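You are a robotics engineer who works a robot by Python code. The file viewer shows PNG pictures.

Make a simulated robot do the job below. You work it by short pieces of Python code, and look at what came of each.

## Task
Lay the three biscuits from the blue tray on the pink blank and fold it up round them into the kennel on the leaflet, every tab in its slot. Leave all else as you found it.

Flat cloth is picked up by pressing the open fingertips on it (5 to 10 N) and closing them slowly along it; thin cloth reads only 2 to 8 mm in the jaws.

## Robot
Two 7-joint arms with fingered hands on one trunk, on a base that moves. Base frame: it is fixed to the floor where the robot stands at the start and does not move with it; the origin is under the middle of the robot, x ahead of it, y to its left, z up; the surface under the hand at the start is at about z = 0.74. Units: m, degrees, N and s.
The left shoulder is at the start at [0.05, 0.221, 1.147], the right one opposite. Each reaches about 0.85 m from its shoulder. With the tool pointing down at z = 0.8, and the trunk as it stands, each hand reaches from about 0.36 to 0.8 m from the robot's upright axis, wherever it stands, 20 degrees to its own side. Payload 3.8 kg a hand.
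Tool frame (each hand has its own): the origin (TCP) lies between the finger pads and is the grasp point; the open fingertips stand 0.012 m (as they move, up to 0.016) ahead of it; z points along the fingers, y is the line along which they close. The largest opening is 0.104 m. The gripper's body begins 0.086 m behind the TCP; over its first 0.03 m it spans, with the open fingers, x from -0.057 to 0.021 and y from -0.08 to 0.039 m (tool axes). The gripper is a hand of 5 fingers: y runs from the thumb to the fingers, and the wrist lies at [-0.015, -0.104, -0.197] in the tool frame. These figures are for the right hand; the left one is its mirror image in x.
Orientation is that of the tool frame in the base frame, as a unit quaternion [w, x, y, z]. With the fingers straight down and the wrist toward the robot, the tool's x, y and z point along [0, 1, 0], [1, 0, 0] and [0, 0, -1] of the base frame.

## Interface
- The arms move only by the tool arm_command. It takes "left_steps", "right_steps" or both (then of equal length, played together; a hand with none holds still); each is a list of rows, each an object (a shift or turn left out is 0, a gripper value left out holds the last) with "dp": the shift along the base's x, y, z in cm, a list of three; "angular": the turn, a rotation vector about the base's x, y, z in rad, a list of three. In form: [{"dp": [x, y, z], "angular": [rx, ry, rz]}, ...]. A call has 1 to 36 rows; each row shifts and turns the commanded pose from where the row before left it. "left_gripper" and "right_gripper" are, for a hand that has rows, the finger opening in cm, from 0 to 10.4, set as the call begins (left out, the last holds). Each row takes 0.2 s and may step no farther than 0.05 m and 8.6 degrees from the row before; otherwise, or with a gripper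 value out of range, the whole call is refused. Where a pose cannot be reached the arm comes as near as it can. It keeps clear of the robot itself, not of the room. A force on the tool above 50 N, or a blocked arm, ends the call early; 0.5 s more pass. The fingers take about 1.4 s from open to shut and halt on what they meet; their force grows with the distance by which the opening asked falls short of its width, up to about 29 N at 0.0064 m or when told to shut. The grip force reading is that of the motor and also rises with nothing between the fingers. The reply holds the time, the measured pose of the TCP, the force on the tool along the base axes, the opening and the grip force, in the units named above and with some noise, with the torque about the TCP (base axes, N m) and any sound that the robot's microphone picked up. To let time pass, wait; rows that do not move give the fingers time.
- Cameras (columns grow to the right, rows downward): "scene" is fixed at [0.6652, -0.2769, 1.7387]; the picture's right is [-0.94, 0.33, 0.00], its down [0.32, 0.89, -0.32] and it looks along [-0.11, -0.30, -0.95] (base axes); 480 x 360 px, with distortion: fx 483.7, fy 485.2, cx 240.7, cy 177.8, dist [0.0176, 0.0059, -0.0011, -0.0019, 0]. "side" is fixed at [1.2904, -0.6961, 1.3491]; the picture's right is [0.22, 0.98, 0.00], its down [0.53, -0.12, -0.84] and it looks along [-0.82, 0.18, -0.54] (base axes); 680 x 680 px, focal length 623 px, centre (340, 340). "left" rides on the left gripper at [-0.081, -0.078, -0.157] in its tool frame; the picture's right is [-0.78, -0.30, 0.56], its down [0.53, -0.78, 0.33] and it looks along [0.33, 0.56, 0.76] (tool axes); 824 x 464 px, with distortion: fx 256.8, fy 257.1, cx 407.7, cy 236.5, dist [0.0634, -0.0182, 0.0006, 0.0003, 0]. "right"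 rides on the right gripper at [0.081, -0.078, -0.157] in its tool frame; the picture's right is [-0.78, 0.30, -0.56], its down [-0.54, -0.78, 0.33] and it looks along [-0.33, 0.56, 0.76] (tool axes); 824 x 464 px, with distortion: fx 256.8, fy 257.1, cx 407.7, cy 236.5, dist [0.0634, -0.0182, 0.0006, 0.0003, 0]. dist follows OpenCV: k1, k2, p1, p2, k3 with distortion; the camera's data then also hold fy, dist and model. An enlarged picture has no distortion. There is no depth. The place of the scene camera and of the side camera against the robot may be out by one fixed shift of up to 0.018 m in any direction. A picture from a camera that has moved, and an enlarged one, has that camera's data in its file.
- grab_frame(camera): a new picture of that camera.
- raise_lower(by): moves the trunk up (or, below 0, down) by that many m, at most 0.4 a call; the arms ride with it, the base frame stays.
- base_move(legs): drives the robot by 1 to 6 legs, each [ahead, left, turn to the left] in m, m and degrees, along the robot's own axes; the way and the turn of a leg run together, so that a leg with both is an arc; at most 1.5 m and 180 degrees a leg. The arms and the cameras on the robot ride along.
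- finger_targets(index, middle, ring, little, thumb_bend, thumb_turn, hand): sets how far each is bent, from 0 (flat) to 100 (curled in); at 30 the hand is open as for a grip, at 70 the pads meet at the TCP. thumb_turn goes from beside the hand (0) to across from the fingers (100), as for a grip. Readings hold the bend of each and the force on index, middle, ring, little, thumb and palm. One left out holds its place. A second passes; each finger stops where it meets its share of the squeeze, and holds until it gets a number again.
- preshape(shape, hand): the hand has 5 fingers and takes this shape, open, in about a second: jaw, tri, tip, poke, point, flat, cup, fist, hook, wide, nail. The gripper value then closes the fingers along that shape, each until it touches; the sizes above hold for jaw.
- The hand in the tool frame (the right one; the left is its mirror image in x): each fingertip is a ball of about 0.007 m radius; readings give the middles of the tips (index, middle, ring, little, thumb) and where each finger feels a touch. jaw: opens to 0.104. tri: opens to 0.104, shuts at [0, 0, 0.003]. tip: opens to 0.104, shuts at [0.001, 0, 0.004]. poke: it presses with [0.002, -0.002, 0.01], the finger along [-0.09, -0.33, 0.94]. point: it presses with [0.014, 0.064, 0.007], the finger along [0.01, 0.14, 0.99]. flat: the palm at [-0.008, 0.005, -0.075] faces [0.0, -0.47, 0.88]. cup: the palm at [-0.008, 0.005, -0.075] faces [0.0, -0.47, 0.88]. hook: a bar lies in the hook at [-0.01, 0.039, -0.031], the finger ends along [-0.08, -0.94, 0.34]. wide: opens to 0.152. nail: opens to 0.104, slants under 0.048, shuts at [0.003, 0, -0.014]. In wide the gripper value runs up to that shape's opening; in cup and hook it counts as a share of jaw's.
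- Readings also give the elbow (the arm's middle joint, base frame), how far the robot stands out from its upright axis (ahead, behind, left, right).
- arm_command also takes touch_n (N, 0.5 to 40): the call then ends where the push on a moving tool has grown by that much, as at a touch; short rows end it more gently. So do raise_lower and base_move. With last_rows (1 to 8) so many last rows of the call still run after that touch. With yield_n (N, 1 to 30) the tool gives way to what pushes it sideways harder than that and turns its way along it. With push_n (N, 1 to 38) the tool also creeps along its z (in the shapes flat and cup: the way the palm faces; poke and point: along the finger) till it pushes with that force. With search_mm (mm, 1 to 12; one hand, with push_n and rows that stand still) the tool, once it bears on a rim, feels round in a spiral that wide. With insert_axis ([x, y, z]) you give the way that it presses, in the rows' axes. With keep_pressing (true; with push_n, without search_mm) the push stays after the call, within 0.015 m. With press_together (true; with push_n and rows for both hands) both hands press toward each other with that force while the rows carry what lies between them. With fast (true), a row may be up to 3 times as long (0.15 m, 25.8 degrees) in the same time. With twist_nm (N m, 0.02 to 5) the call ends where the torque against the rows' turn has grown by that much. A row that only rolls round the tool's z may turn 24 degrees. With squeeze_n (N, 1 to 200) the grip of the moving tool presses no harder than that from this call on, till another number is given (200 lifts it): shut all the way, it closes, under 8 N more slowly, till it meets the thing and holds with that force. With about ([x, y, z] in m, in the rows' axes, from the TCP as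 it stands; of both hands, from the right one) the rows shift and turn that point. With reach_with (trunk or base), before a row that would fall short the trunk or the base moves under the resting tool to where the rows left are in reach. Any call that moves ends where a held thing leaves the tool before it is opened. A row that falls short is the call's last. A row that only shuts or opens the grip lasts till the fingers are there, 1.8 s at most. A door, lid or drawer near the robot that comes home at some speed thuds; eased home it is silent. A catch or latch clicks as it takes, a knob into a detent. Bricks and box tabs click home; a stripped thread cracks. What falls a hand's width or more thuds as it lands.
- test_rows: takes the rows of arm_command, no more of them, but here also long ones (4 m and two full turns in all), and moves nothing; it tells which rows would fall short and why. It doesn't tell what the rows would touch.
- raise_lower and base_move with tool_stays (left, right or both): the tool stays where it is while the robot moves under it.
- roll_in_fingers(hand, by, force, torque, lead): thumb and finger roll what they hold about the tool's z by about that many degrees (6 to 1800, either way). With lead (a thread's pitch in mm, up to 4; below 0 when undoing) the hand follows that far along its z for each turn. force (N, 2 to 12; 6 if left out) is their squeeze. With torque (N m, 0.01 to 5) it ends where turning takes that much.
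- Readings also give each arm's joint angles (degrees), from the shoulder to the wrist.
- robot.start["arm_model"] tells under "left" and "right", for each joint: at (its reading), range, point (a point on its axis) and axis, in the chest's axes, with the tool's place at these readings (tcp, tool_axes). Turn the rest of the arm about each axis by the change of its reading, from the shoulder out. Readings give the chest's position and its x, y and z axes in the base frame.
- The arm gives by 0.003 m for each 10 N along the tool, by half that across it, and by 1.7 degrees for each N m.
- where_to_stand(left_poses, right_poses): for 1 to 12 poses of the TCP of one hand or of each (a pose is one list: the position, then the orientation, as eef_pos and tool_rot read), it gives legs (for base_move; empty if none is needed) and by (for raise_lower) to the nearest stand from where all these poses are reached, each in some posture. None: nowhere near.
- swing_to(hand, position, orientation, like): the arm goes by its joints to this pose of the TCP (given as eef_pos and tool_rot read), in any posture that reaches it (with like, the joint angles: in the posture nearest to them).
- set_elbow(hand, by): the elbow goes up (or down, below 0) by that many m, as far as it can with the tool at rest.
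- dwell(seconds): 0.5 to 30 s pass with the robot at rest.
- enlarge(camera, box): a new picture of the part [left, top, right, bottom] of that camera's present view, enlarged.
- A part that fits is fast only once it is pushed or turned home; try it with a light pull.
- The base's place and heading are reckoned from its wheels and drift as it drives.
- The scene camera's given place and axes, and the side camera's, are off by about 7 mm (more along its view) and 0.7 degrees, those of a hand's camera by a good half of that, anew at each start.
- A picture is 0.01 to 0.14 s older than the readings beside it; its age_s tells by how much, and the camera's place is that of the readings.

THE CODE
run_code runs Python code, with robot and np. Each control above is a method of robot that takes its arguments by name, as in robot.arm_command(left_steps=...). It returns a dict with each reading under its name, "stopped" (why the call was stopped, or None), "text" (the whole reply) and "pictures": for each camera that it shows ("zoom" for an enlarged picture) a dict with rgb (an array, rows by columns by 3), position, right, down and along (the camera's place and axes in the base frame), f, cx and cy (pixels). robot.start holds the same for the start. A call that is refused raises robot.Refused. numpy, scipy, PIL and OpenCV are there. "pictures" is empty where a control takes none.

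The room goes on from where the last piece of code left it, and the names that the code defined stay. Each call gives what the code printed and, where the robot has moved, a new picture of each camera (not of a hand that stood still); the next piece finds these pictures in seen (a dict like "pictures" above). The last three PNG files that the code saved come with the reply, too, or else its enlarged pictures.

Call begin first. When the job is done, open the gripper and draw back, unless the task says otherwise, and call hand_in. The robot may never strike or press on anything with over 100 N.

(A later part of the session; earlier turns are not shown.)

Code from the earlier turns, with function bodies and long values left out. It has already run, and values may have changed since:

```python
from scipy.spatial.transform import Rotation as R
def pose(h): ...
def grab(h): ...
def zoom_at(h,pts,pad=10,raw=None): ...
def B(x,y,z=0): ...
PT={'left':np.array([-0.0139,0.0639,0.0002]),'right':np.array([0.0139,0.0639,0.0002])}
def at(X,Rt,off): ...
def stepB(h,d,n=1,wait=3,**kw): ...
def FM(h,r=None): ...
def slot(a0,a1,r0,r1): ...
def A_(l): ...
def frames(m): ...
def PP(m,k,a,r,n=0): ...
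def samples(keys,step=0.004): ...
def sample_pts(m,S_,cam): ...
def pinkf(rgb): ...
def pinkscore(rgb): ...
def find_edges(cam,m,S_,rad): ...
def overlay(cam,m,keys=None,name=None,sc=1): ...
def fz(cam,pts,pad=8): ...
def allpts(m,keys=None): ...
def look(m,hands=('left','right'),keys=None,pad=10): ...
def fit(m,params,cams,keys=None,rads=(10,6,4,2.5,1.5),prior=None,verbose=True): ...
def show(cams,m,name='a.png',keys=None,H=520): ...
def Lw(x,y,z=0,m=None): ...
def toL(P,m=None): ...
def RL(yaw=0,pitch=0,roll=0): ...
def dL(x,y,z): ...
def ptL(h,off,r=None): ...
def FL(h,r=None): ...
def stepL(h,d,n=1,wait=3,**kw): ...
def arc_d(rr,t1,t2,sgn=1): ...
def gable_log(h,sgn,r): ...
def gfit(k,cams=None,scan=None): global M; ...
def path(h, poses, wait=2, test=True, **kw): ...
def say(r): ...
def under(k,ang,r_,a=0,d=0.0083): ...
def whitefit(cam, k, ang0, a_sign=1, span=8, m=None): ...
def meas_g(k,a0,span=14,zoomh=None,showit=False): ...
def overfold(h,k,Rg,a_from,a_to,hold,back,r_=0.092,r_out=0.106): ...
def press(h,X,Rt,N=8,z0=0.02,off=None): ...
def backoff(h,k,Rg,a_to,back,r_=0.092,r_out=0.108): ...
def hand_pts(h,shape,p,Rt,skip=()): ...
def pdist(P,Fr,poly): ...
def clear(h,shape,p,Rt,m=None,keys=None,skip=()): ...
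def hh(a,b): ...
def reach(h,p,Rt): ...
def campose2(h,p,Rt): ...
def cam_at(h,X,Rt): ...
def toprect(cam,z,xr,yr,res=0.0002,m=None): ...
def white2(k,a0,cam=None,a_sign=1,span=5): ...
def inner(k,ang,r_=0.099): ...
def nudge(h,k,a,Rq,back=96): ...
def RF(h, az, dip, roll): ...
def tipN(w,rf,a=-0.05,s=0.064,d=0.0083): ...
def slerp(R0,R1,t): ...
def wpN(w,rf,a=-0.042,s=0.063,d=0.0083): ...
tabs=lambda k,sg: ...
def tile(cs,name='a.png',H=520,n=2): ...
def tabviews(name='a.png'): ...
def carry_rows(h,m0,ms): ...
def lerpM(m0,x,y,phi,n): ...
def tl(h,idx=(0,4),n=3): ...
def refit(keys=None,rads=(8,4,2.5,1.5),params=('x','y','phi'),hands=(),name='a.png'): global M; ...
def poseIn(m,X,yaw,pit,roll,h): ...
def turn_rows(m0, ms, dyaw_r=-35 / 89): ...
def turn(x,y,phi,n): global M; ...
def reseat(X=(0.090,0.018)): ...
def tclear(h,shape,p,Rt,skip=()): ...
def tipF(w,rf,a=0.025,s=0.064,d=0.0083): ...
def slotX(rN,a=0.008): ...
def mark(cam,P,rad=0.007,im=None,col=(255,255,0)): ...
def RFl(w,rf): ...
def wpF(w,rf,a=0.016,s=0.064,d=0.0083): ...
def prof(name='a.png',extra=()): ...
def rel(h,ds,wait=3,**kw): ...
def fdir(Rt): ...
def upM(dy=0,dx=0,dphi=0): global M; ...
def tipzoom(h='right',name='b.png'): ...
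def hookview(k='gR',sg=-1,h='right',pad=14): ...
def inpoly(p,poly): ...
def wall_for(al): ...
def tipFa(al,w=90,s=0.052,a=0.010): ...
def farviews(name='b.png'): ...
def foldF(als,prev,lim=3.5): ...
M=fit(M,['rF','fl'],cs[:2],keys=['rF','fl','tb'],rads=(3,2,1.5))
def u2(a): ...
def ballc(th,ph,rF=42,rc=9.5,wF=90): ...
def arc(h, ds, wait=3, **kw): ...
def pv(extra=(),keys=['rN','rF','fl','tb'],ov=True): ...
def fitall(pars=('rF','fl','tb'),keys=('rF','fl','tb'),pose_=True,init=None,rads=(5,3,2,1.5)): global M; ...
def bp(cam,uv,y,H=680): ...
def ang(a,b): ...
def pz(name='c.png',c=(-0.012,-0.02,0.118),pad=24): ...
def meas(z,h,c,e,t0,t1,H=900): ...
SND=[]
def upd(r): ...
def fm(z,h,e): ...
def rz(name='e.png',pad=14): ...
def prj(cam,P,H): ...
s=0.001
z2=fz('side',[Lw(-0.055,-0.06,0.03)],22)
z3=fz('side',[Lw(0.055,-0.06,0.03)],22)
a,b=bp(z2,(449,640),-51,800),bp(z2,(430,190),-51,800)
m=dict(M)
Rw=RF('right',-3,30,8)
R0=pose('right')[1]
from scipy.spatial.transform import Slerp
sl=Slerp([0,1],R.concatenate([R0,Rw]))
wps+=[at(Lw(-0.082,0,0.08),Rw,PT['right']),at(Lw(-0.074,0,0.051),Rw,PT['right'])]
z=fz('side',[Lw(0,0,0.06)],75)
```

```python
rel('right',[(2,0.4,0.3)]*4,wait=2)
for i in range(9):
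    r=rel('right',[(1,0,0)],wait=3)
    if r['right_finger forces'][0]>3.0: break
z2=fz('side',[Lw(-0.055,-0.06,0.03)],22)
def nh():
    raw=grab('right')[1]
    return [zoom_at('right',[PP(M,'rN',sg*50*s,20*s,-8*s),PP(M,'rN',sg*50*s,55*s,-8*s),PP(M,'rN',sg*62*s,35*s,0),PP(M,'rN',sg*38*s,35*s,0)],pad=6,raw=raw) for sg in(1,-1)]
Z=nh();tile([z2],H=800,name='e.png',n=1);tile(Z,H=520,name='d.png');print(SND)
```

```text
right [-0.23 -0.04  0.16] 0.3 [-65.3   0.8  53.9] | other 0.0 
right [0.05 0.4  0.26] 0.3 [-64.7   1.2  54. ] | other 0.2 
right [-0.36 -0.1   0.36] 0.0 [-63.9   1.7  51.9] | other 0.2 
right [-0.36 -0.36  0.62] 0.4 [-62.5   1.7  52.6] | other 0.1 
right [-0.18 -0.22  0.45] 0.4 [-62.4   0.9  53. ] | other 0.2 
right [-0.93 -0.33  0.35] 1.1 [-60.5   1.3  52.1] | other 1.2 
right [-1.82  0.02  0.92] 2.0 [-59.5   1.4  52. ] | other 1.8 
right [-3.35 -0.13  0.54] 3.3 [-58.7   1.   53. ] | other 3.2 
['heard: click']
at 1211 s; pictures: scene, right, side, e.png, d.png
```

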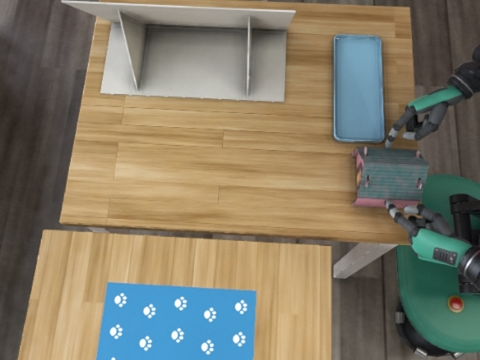

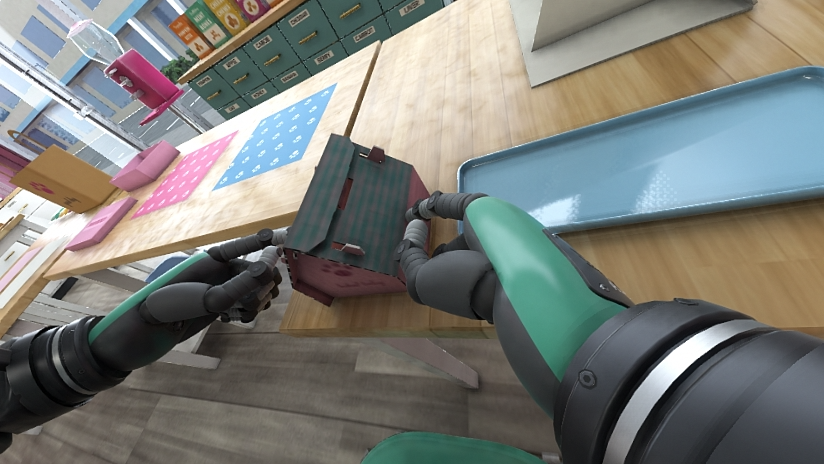

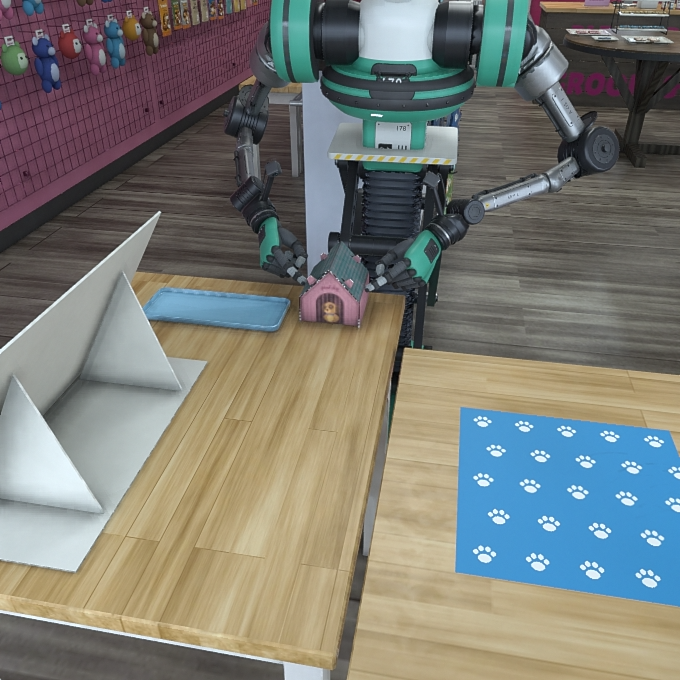

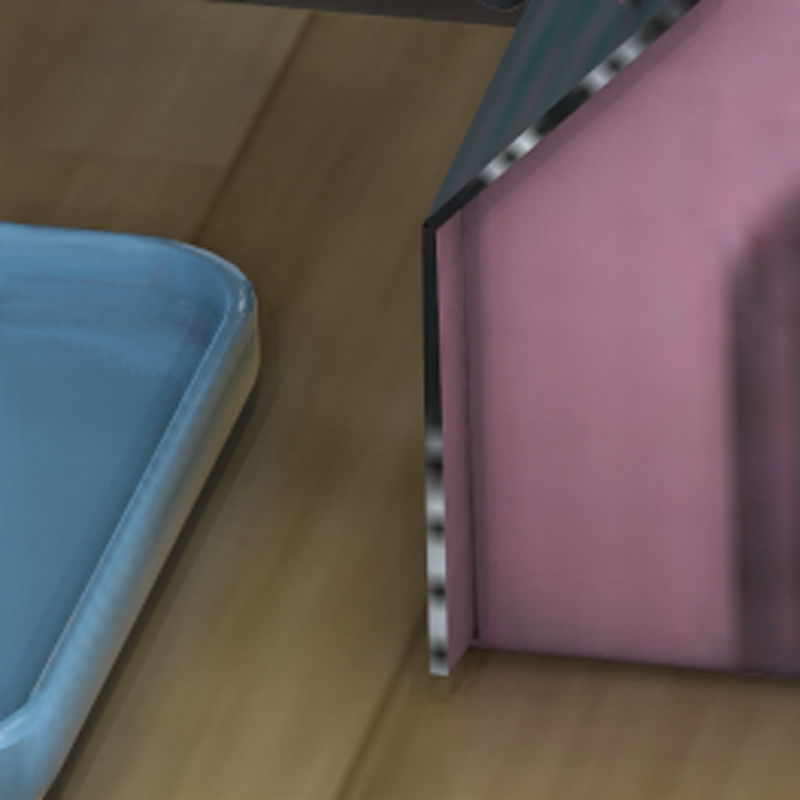

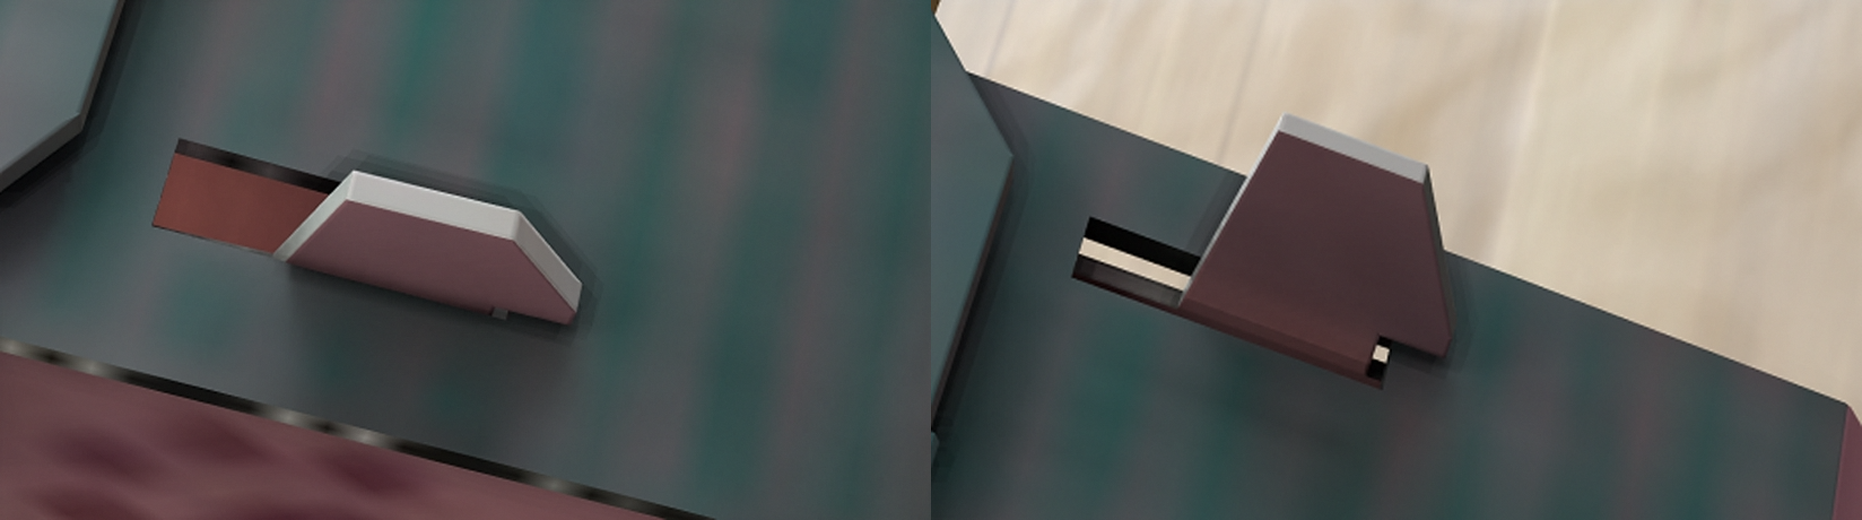

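```python
d=(B(0.08,0.012,0)-B(0,0,0));print(d)
for h in('left','right'):
    p,Rt=pose(h);print(h,tclear(h,'point',p+d,Rt),reach(h,p+d,Rt))
n=20
rows=[{'dp':[float(a) for a in d*100/n]}]*n+[{'dp':[0,0,0]}]*3
t=robot.test_rows(left_steps=rows,right_steps=rows)['text'];print(t[:300])
if 'would fall short' not in t:
    r=upd(robot.arm_command(left_steps=rows,right_steps=rows,touch_n=4));print(r['stopped'],r['left_finger forces'],r['right_finger forces'])
    cs=upM(dx=0.08,dy=0.012)
    print(tl('right',(0,),1),tl('left',(0,),1));tile(cs,H=600,name='e.png')
```

```text
[ 0.0797 -0.0139  0.    ]
left {'table': 21.9, 't2': 71.7, 'tray': 160.1, 'leaf': 279.3} 0.404
right {'table': 20.9, 't2': 182.1, 'tray': 7.9, 'leaf': 169.0} 0.391
every row is in reach
left fingertips at the last pose, as now bent (base frame): [[0.386, -0.443, 0.793], [0.338, -0.365, 0.81], [0.337, -0.352, 0.8], [0.339, -0.342, 0.792], [0.364, -0.414, 0.814]]
right fingertips at the last pose, as now bent (base frame): [[0.338, -0.552, 0.794], [0.247, -0.57,
None [2.9, 0.0, 0.0, 0.1, 0.1, 0.0] [2.8, 0.1, 0.0, 0.0, 0.0, 0.0]
fit {'x': np.float64(-104.85), 'y': np.float64(-17.28), 'phi': np.float64(85.21)} [44, 20]
[[-59.7   2.9  52.6]] [[63.4  0.8 50.6]]
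at 1216 s; pictures: scene, right, left, side, e.png
```

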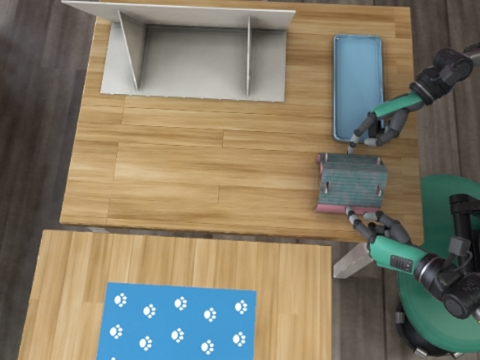

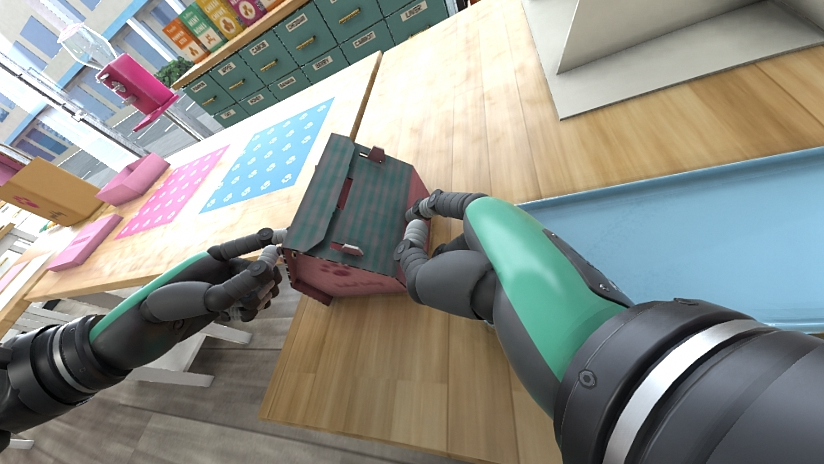

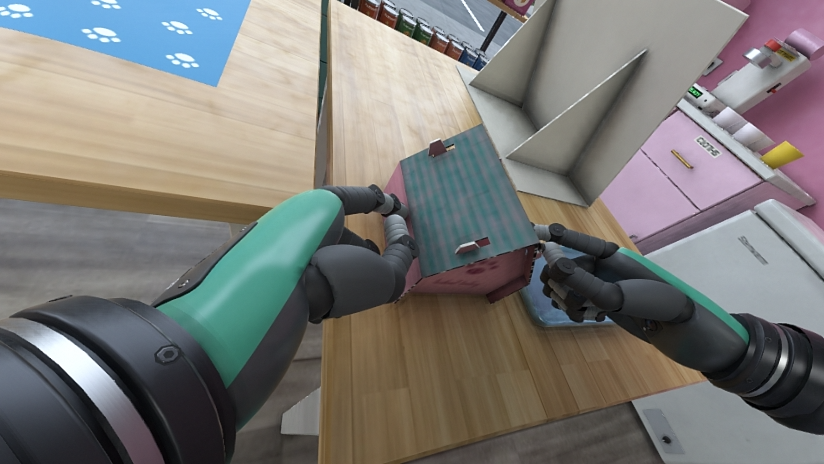

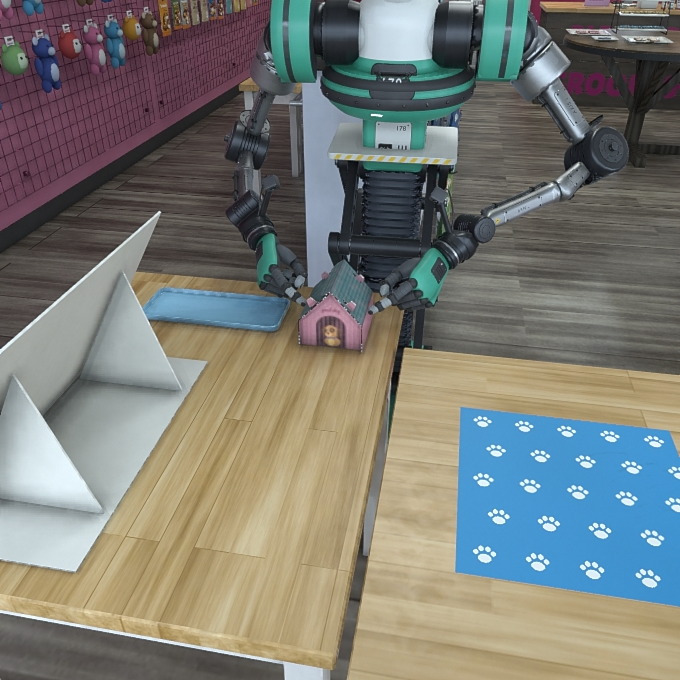

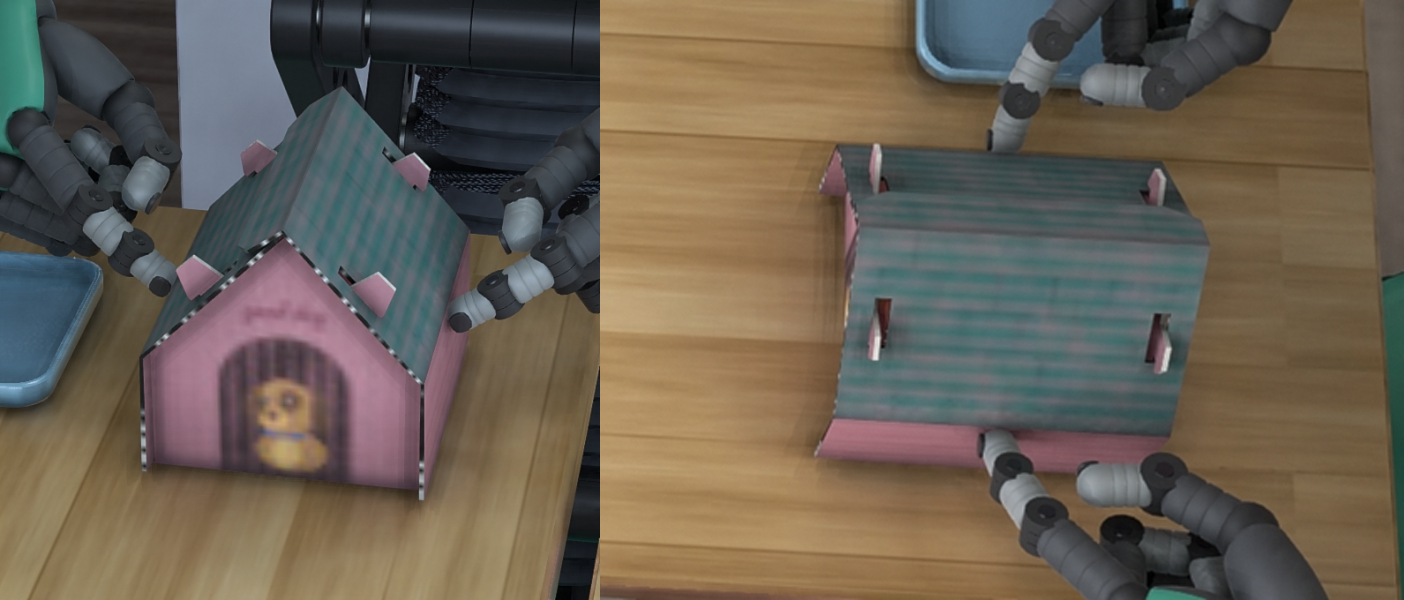

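```python
upd(robot.dwell(seconds=8))
def both(ds,wait=3,**kw):
    L=[{'dp':dL(*(np.array([d[0],d[1],d[2]])*0.001))} for d in ds]+[{'dp':[0,0,0]}]*wait
    Rr=[{'dp':dL(*(np.array([-d[0],d[1],d[2]])*0.001))} for d in ds]+[{'dp':[0,0,0]}]*wait
    r=upd(robot.arm_command(left_steps=L,right_steps=Rr,**kw));print(r['stopped'],r['left_finger forces'][0],r['right_finger forces'][0]);return r
both([(0.5,0,0)]*6+[(2,0,0.5)]*3+[(3,0,5)]*4)
upd(robot.dwell(seconds=10))
cs=upM()
z2=fz('side',[Lw(-0.055,-0.06,0.03)],22);z3=fz('side',[Lw(0.055,-0.06,0.03)],22)
tile([z2,z3],H=700,name='e.png')
M.update(wN=90)
raw=grab('right')[1];rawl=grab('left')[1]
Z=[zoom_at(h,[PP(M,k,sg*50*s,20*s,-8*s),PP(M,k,sg*50*s,55*s,-8*s),PP(M,k,sg*62*s,35*s,0),PP(M,k,sg*38*s,35*s,0)],pad=6,raw=rw) for h,k,rw in(('right','rN',raw),('left','rF',rawl)) for sg in(1,-1)]
tile(Z,H=420,name='d.png')
zt=zoom_at('right',[PP(M,'rN',30*s,45*s,0),PP(M,'rN',-30*s,45*s,0),PP(M,'rN',30*s,80*s,0),PP(M,'rN',-30*s,80*s,0)],pad=8,raw=raw);tile([zt],H=700,name='c.png',n=1)
```

```text
None 0.0 0.0
fit {'x': np.float64(-104.32), 'y': np.float64(-14.38), 'phi': np.float64(83.49)} [56, 13]
at 1238 s; pictures: scene, right, left, side, e.png, d.png, c.png
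```

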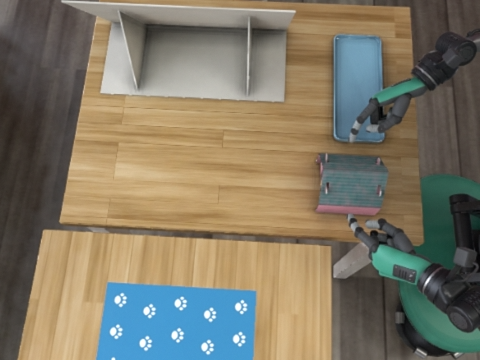

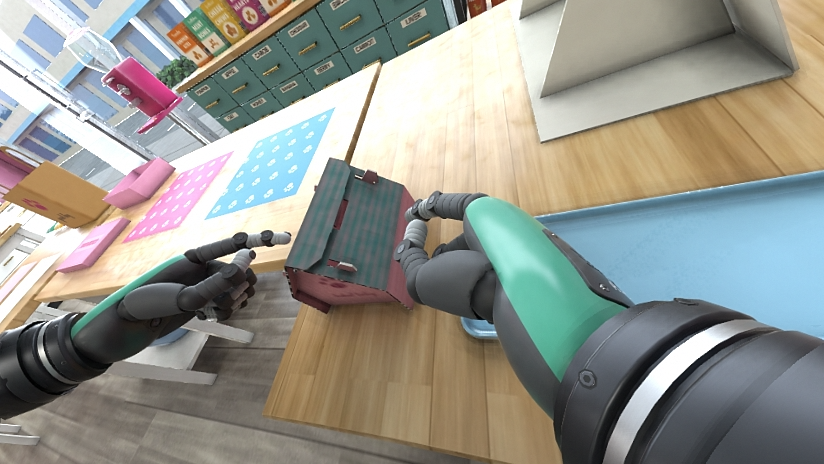

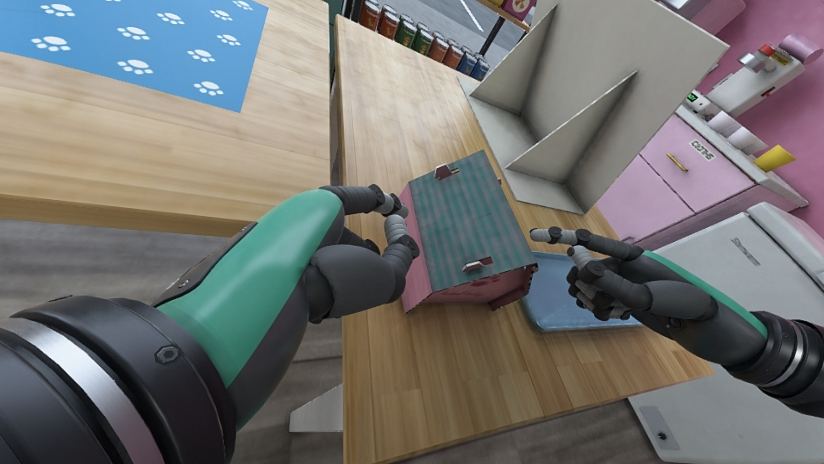

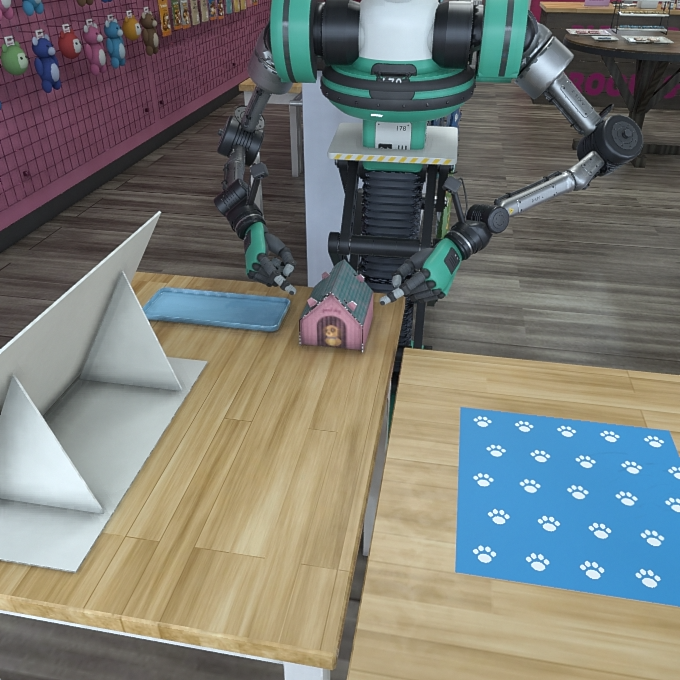

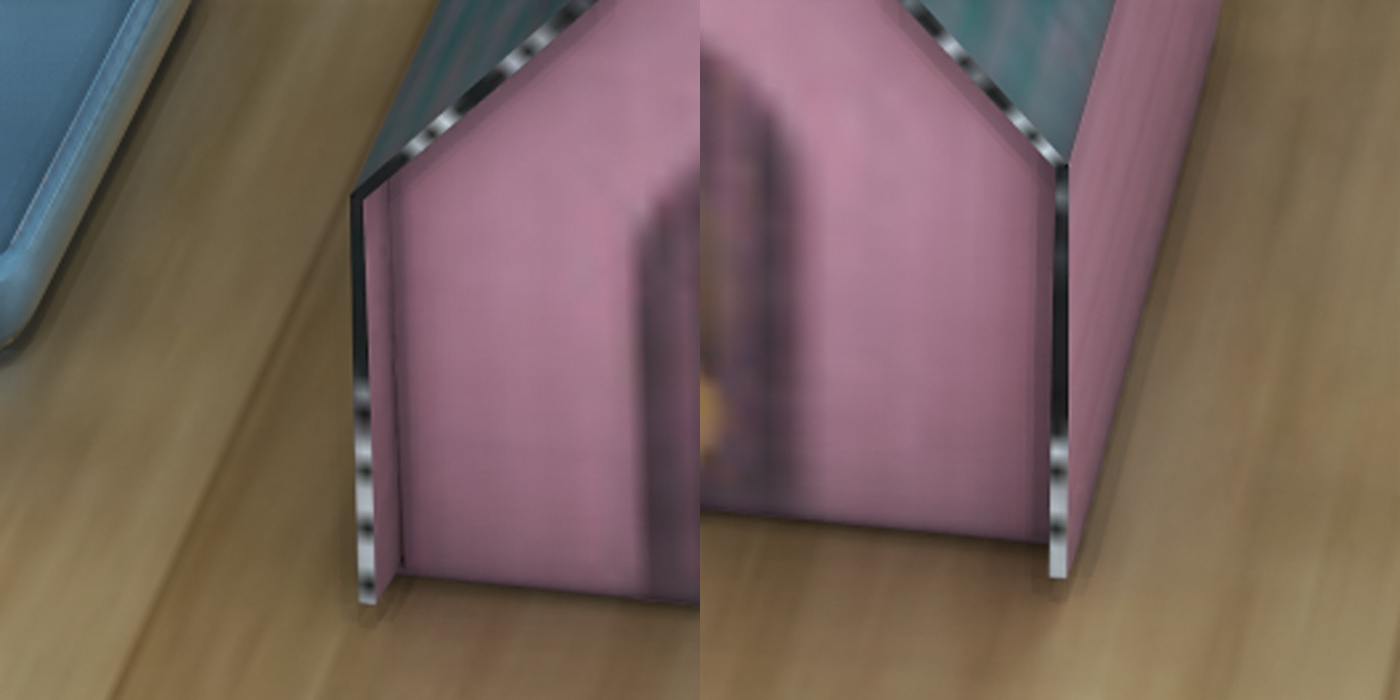

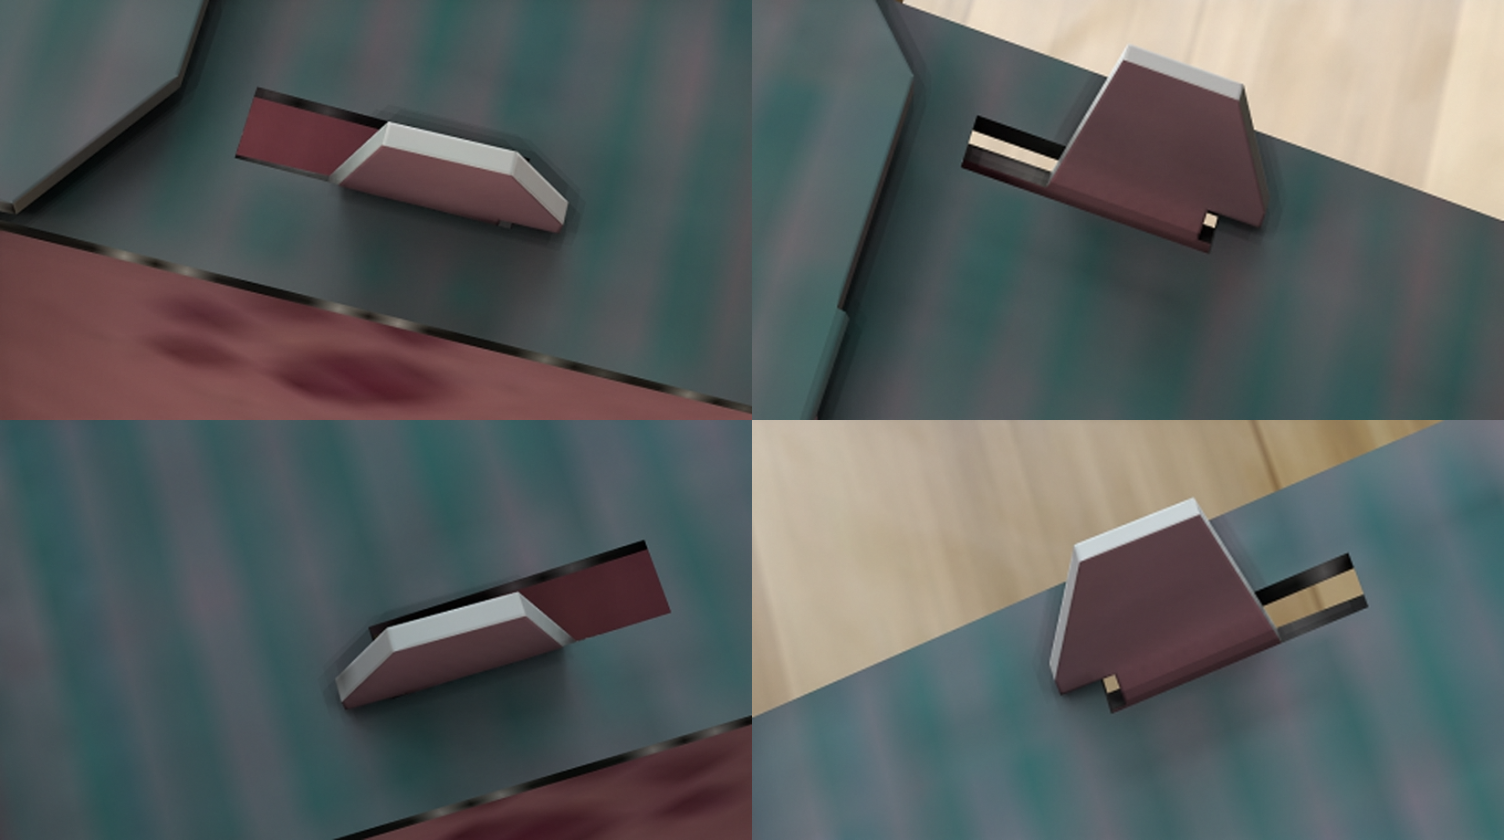

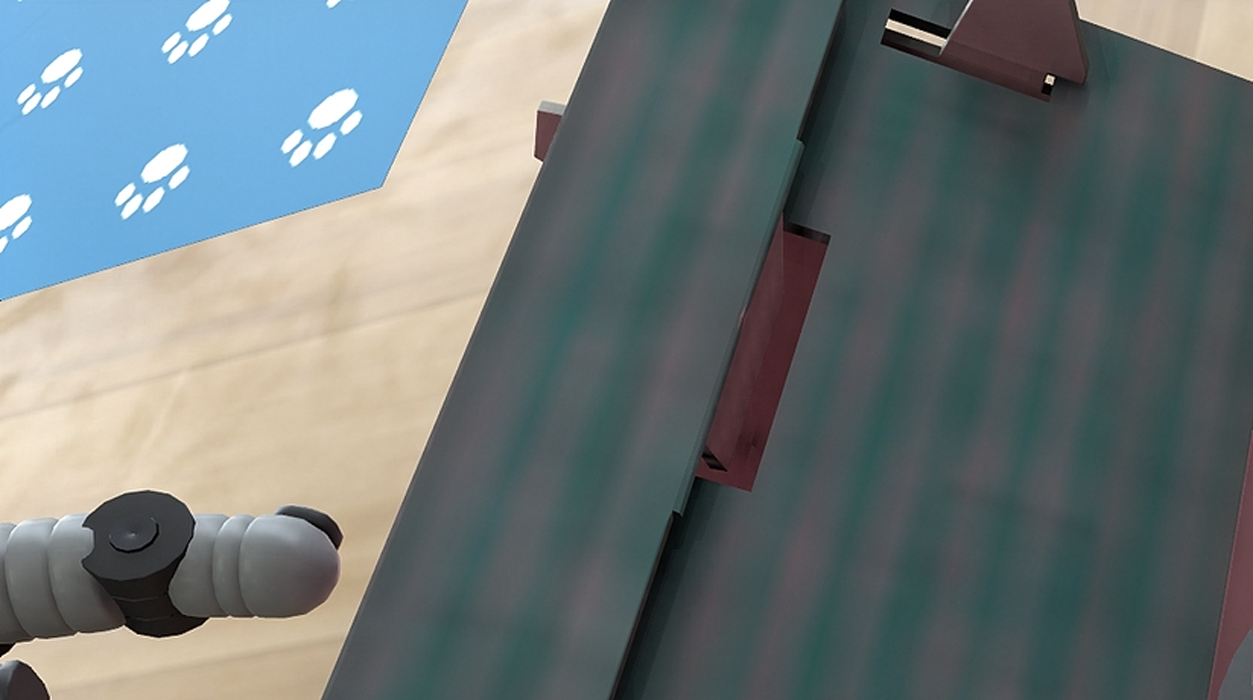

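```python
ds=[(4,1,8)]*15
L=[{'dp':dL(*(np.array([d[0],d[1],d[2]])*0.001))} for d in ds];Rr=[{'dp':dL(*(np.array([-d[0],d[1],d[2]])*0.001))} for d in ds]
t=robot.test_rows(left_steps=L,right_steps=Rr)['text'];print(t.split('\n')[0])
if 'would fall short' not in t:
    both(ds,touch_n=5)
    for h in('left','right'): upd(robot.preshape(shape='jaw',hand=h))
    r=upd(robot.arm_command(left_steps=[{'dp':[0,0,0]}]*3,right_steps=[{'dp':[0,0,0]}]*3,left_gripper=10.4,right_gripper=10.4))
    upd(robot.dwell(seconds=30))
    print(tl('right',(0,4),1),tl('left',(0,4),1),SND)
    z2=pz('d.png',c=(0,-0.03,0.07),pad=52)
    z3=fz('scene',[Lw(0,0,0.06)],60);tile([z3],H=700,name='e.png',n=1)
```

```text
every row is in reach
None 0.0 0.1
[[-143.6   19.7  185.1]
 [-136.   137.4  195.4]] [[137.9  20.1 184.9]
 [123.2 138.4 194.1]] ['heard: click']
at 1277 s; pictures: scene, right, left, side, d.png, e.png
```

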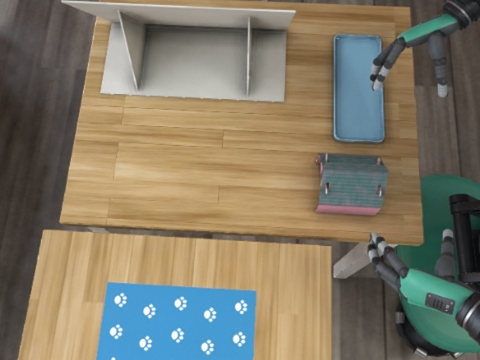

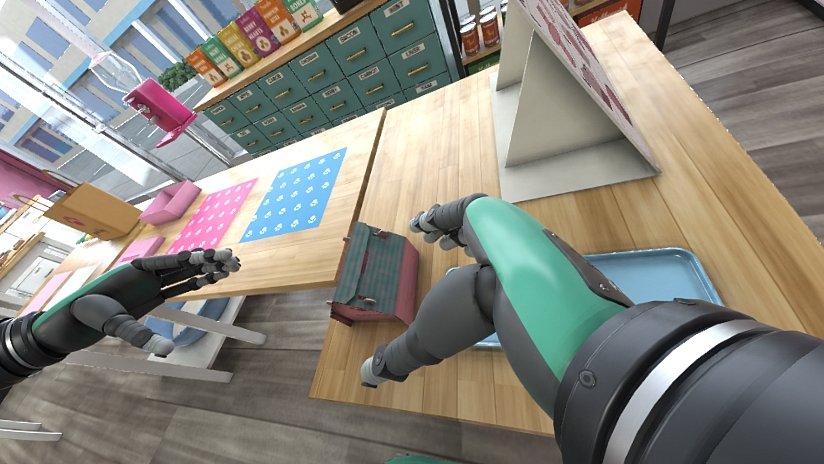

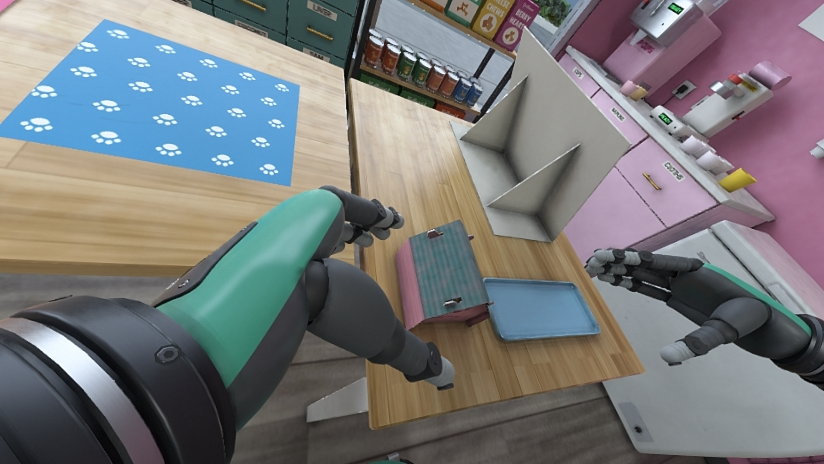

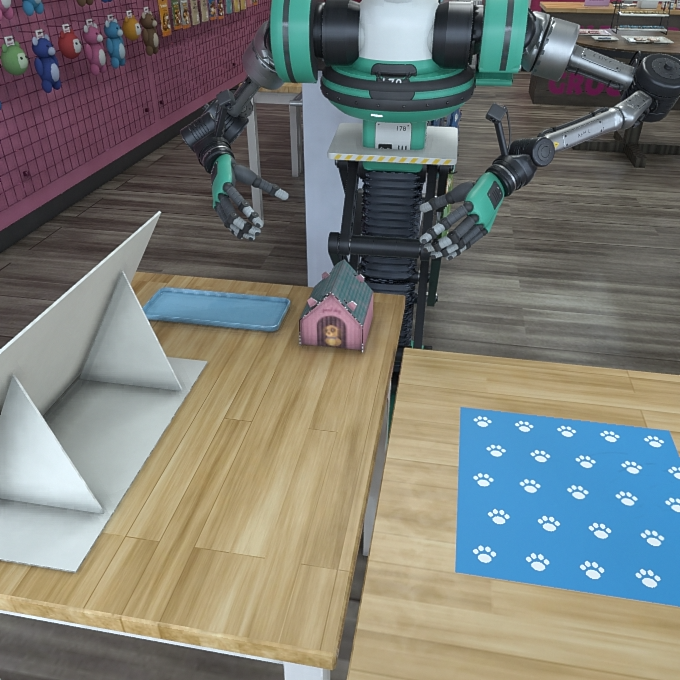

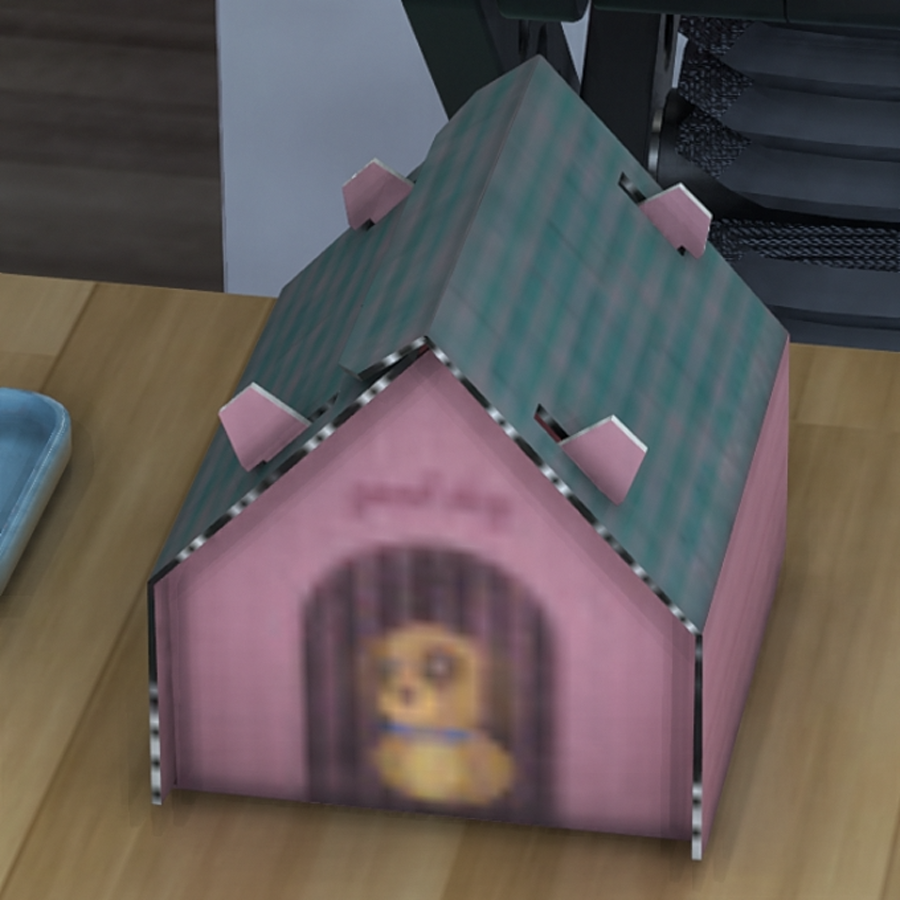

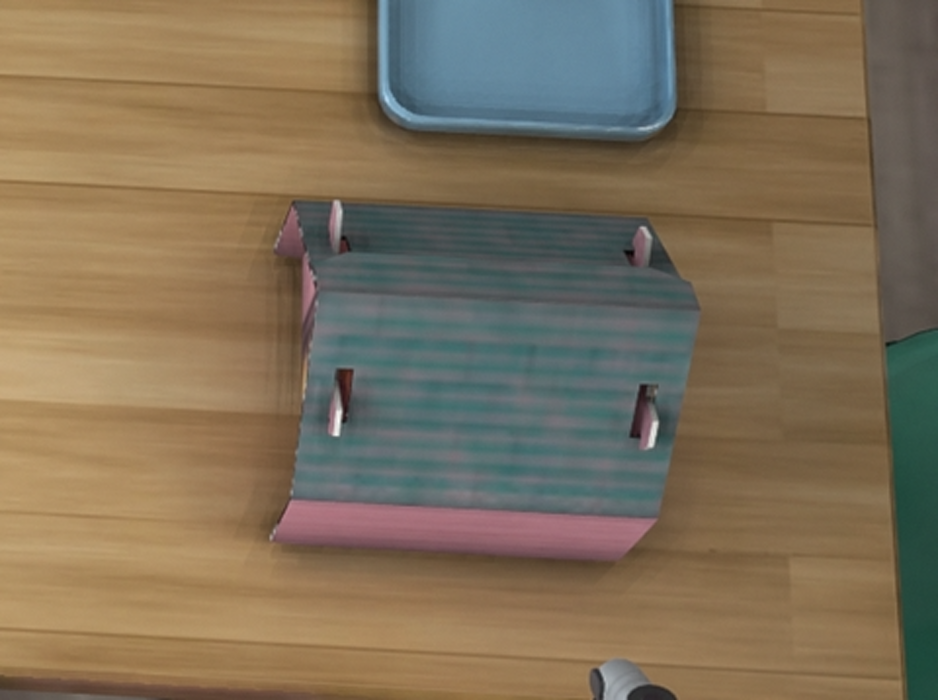

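Request:
hand_in()

```text
Handed in.
```

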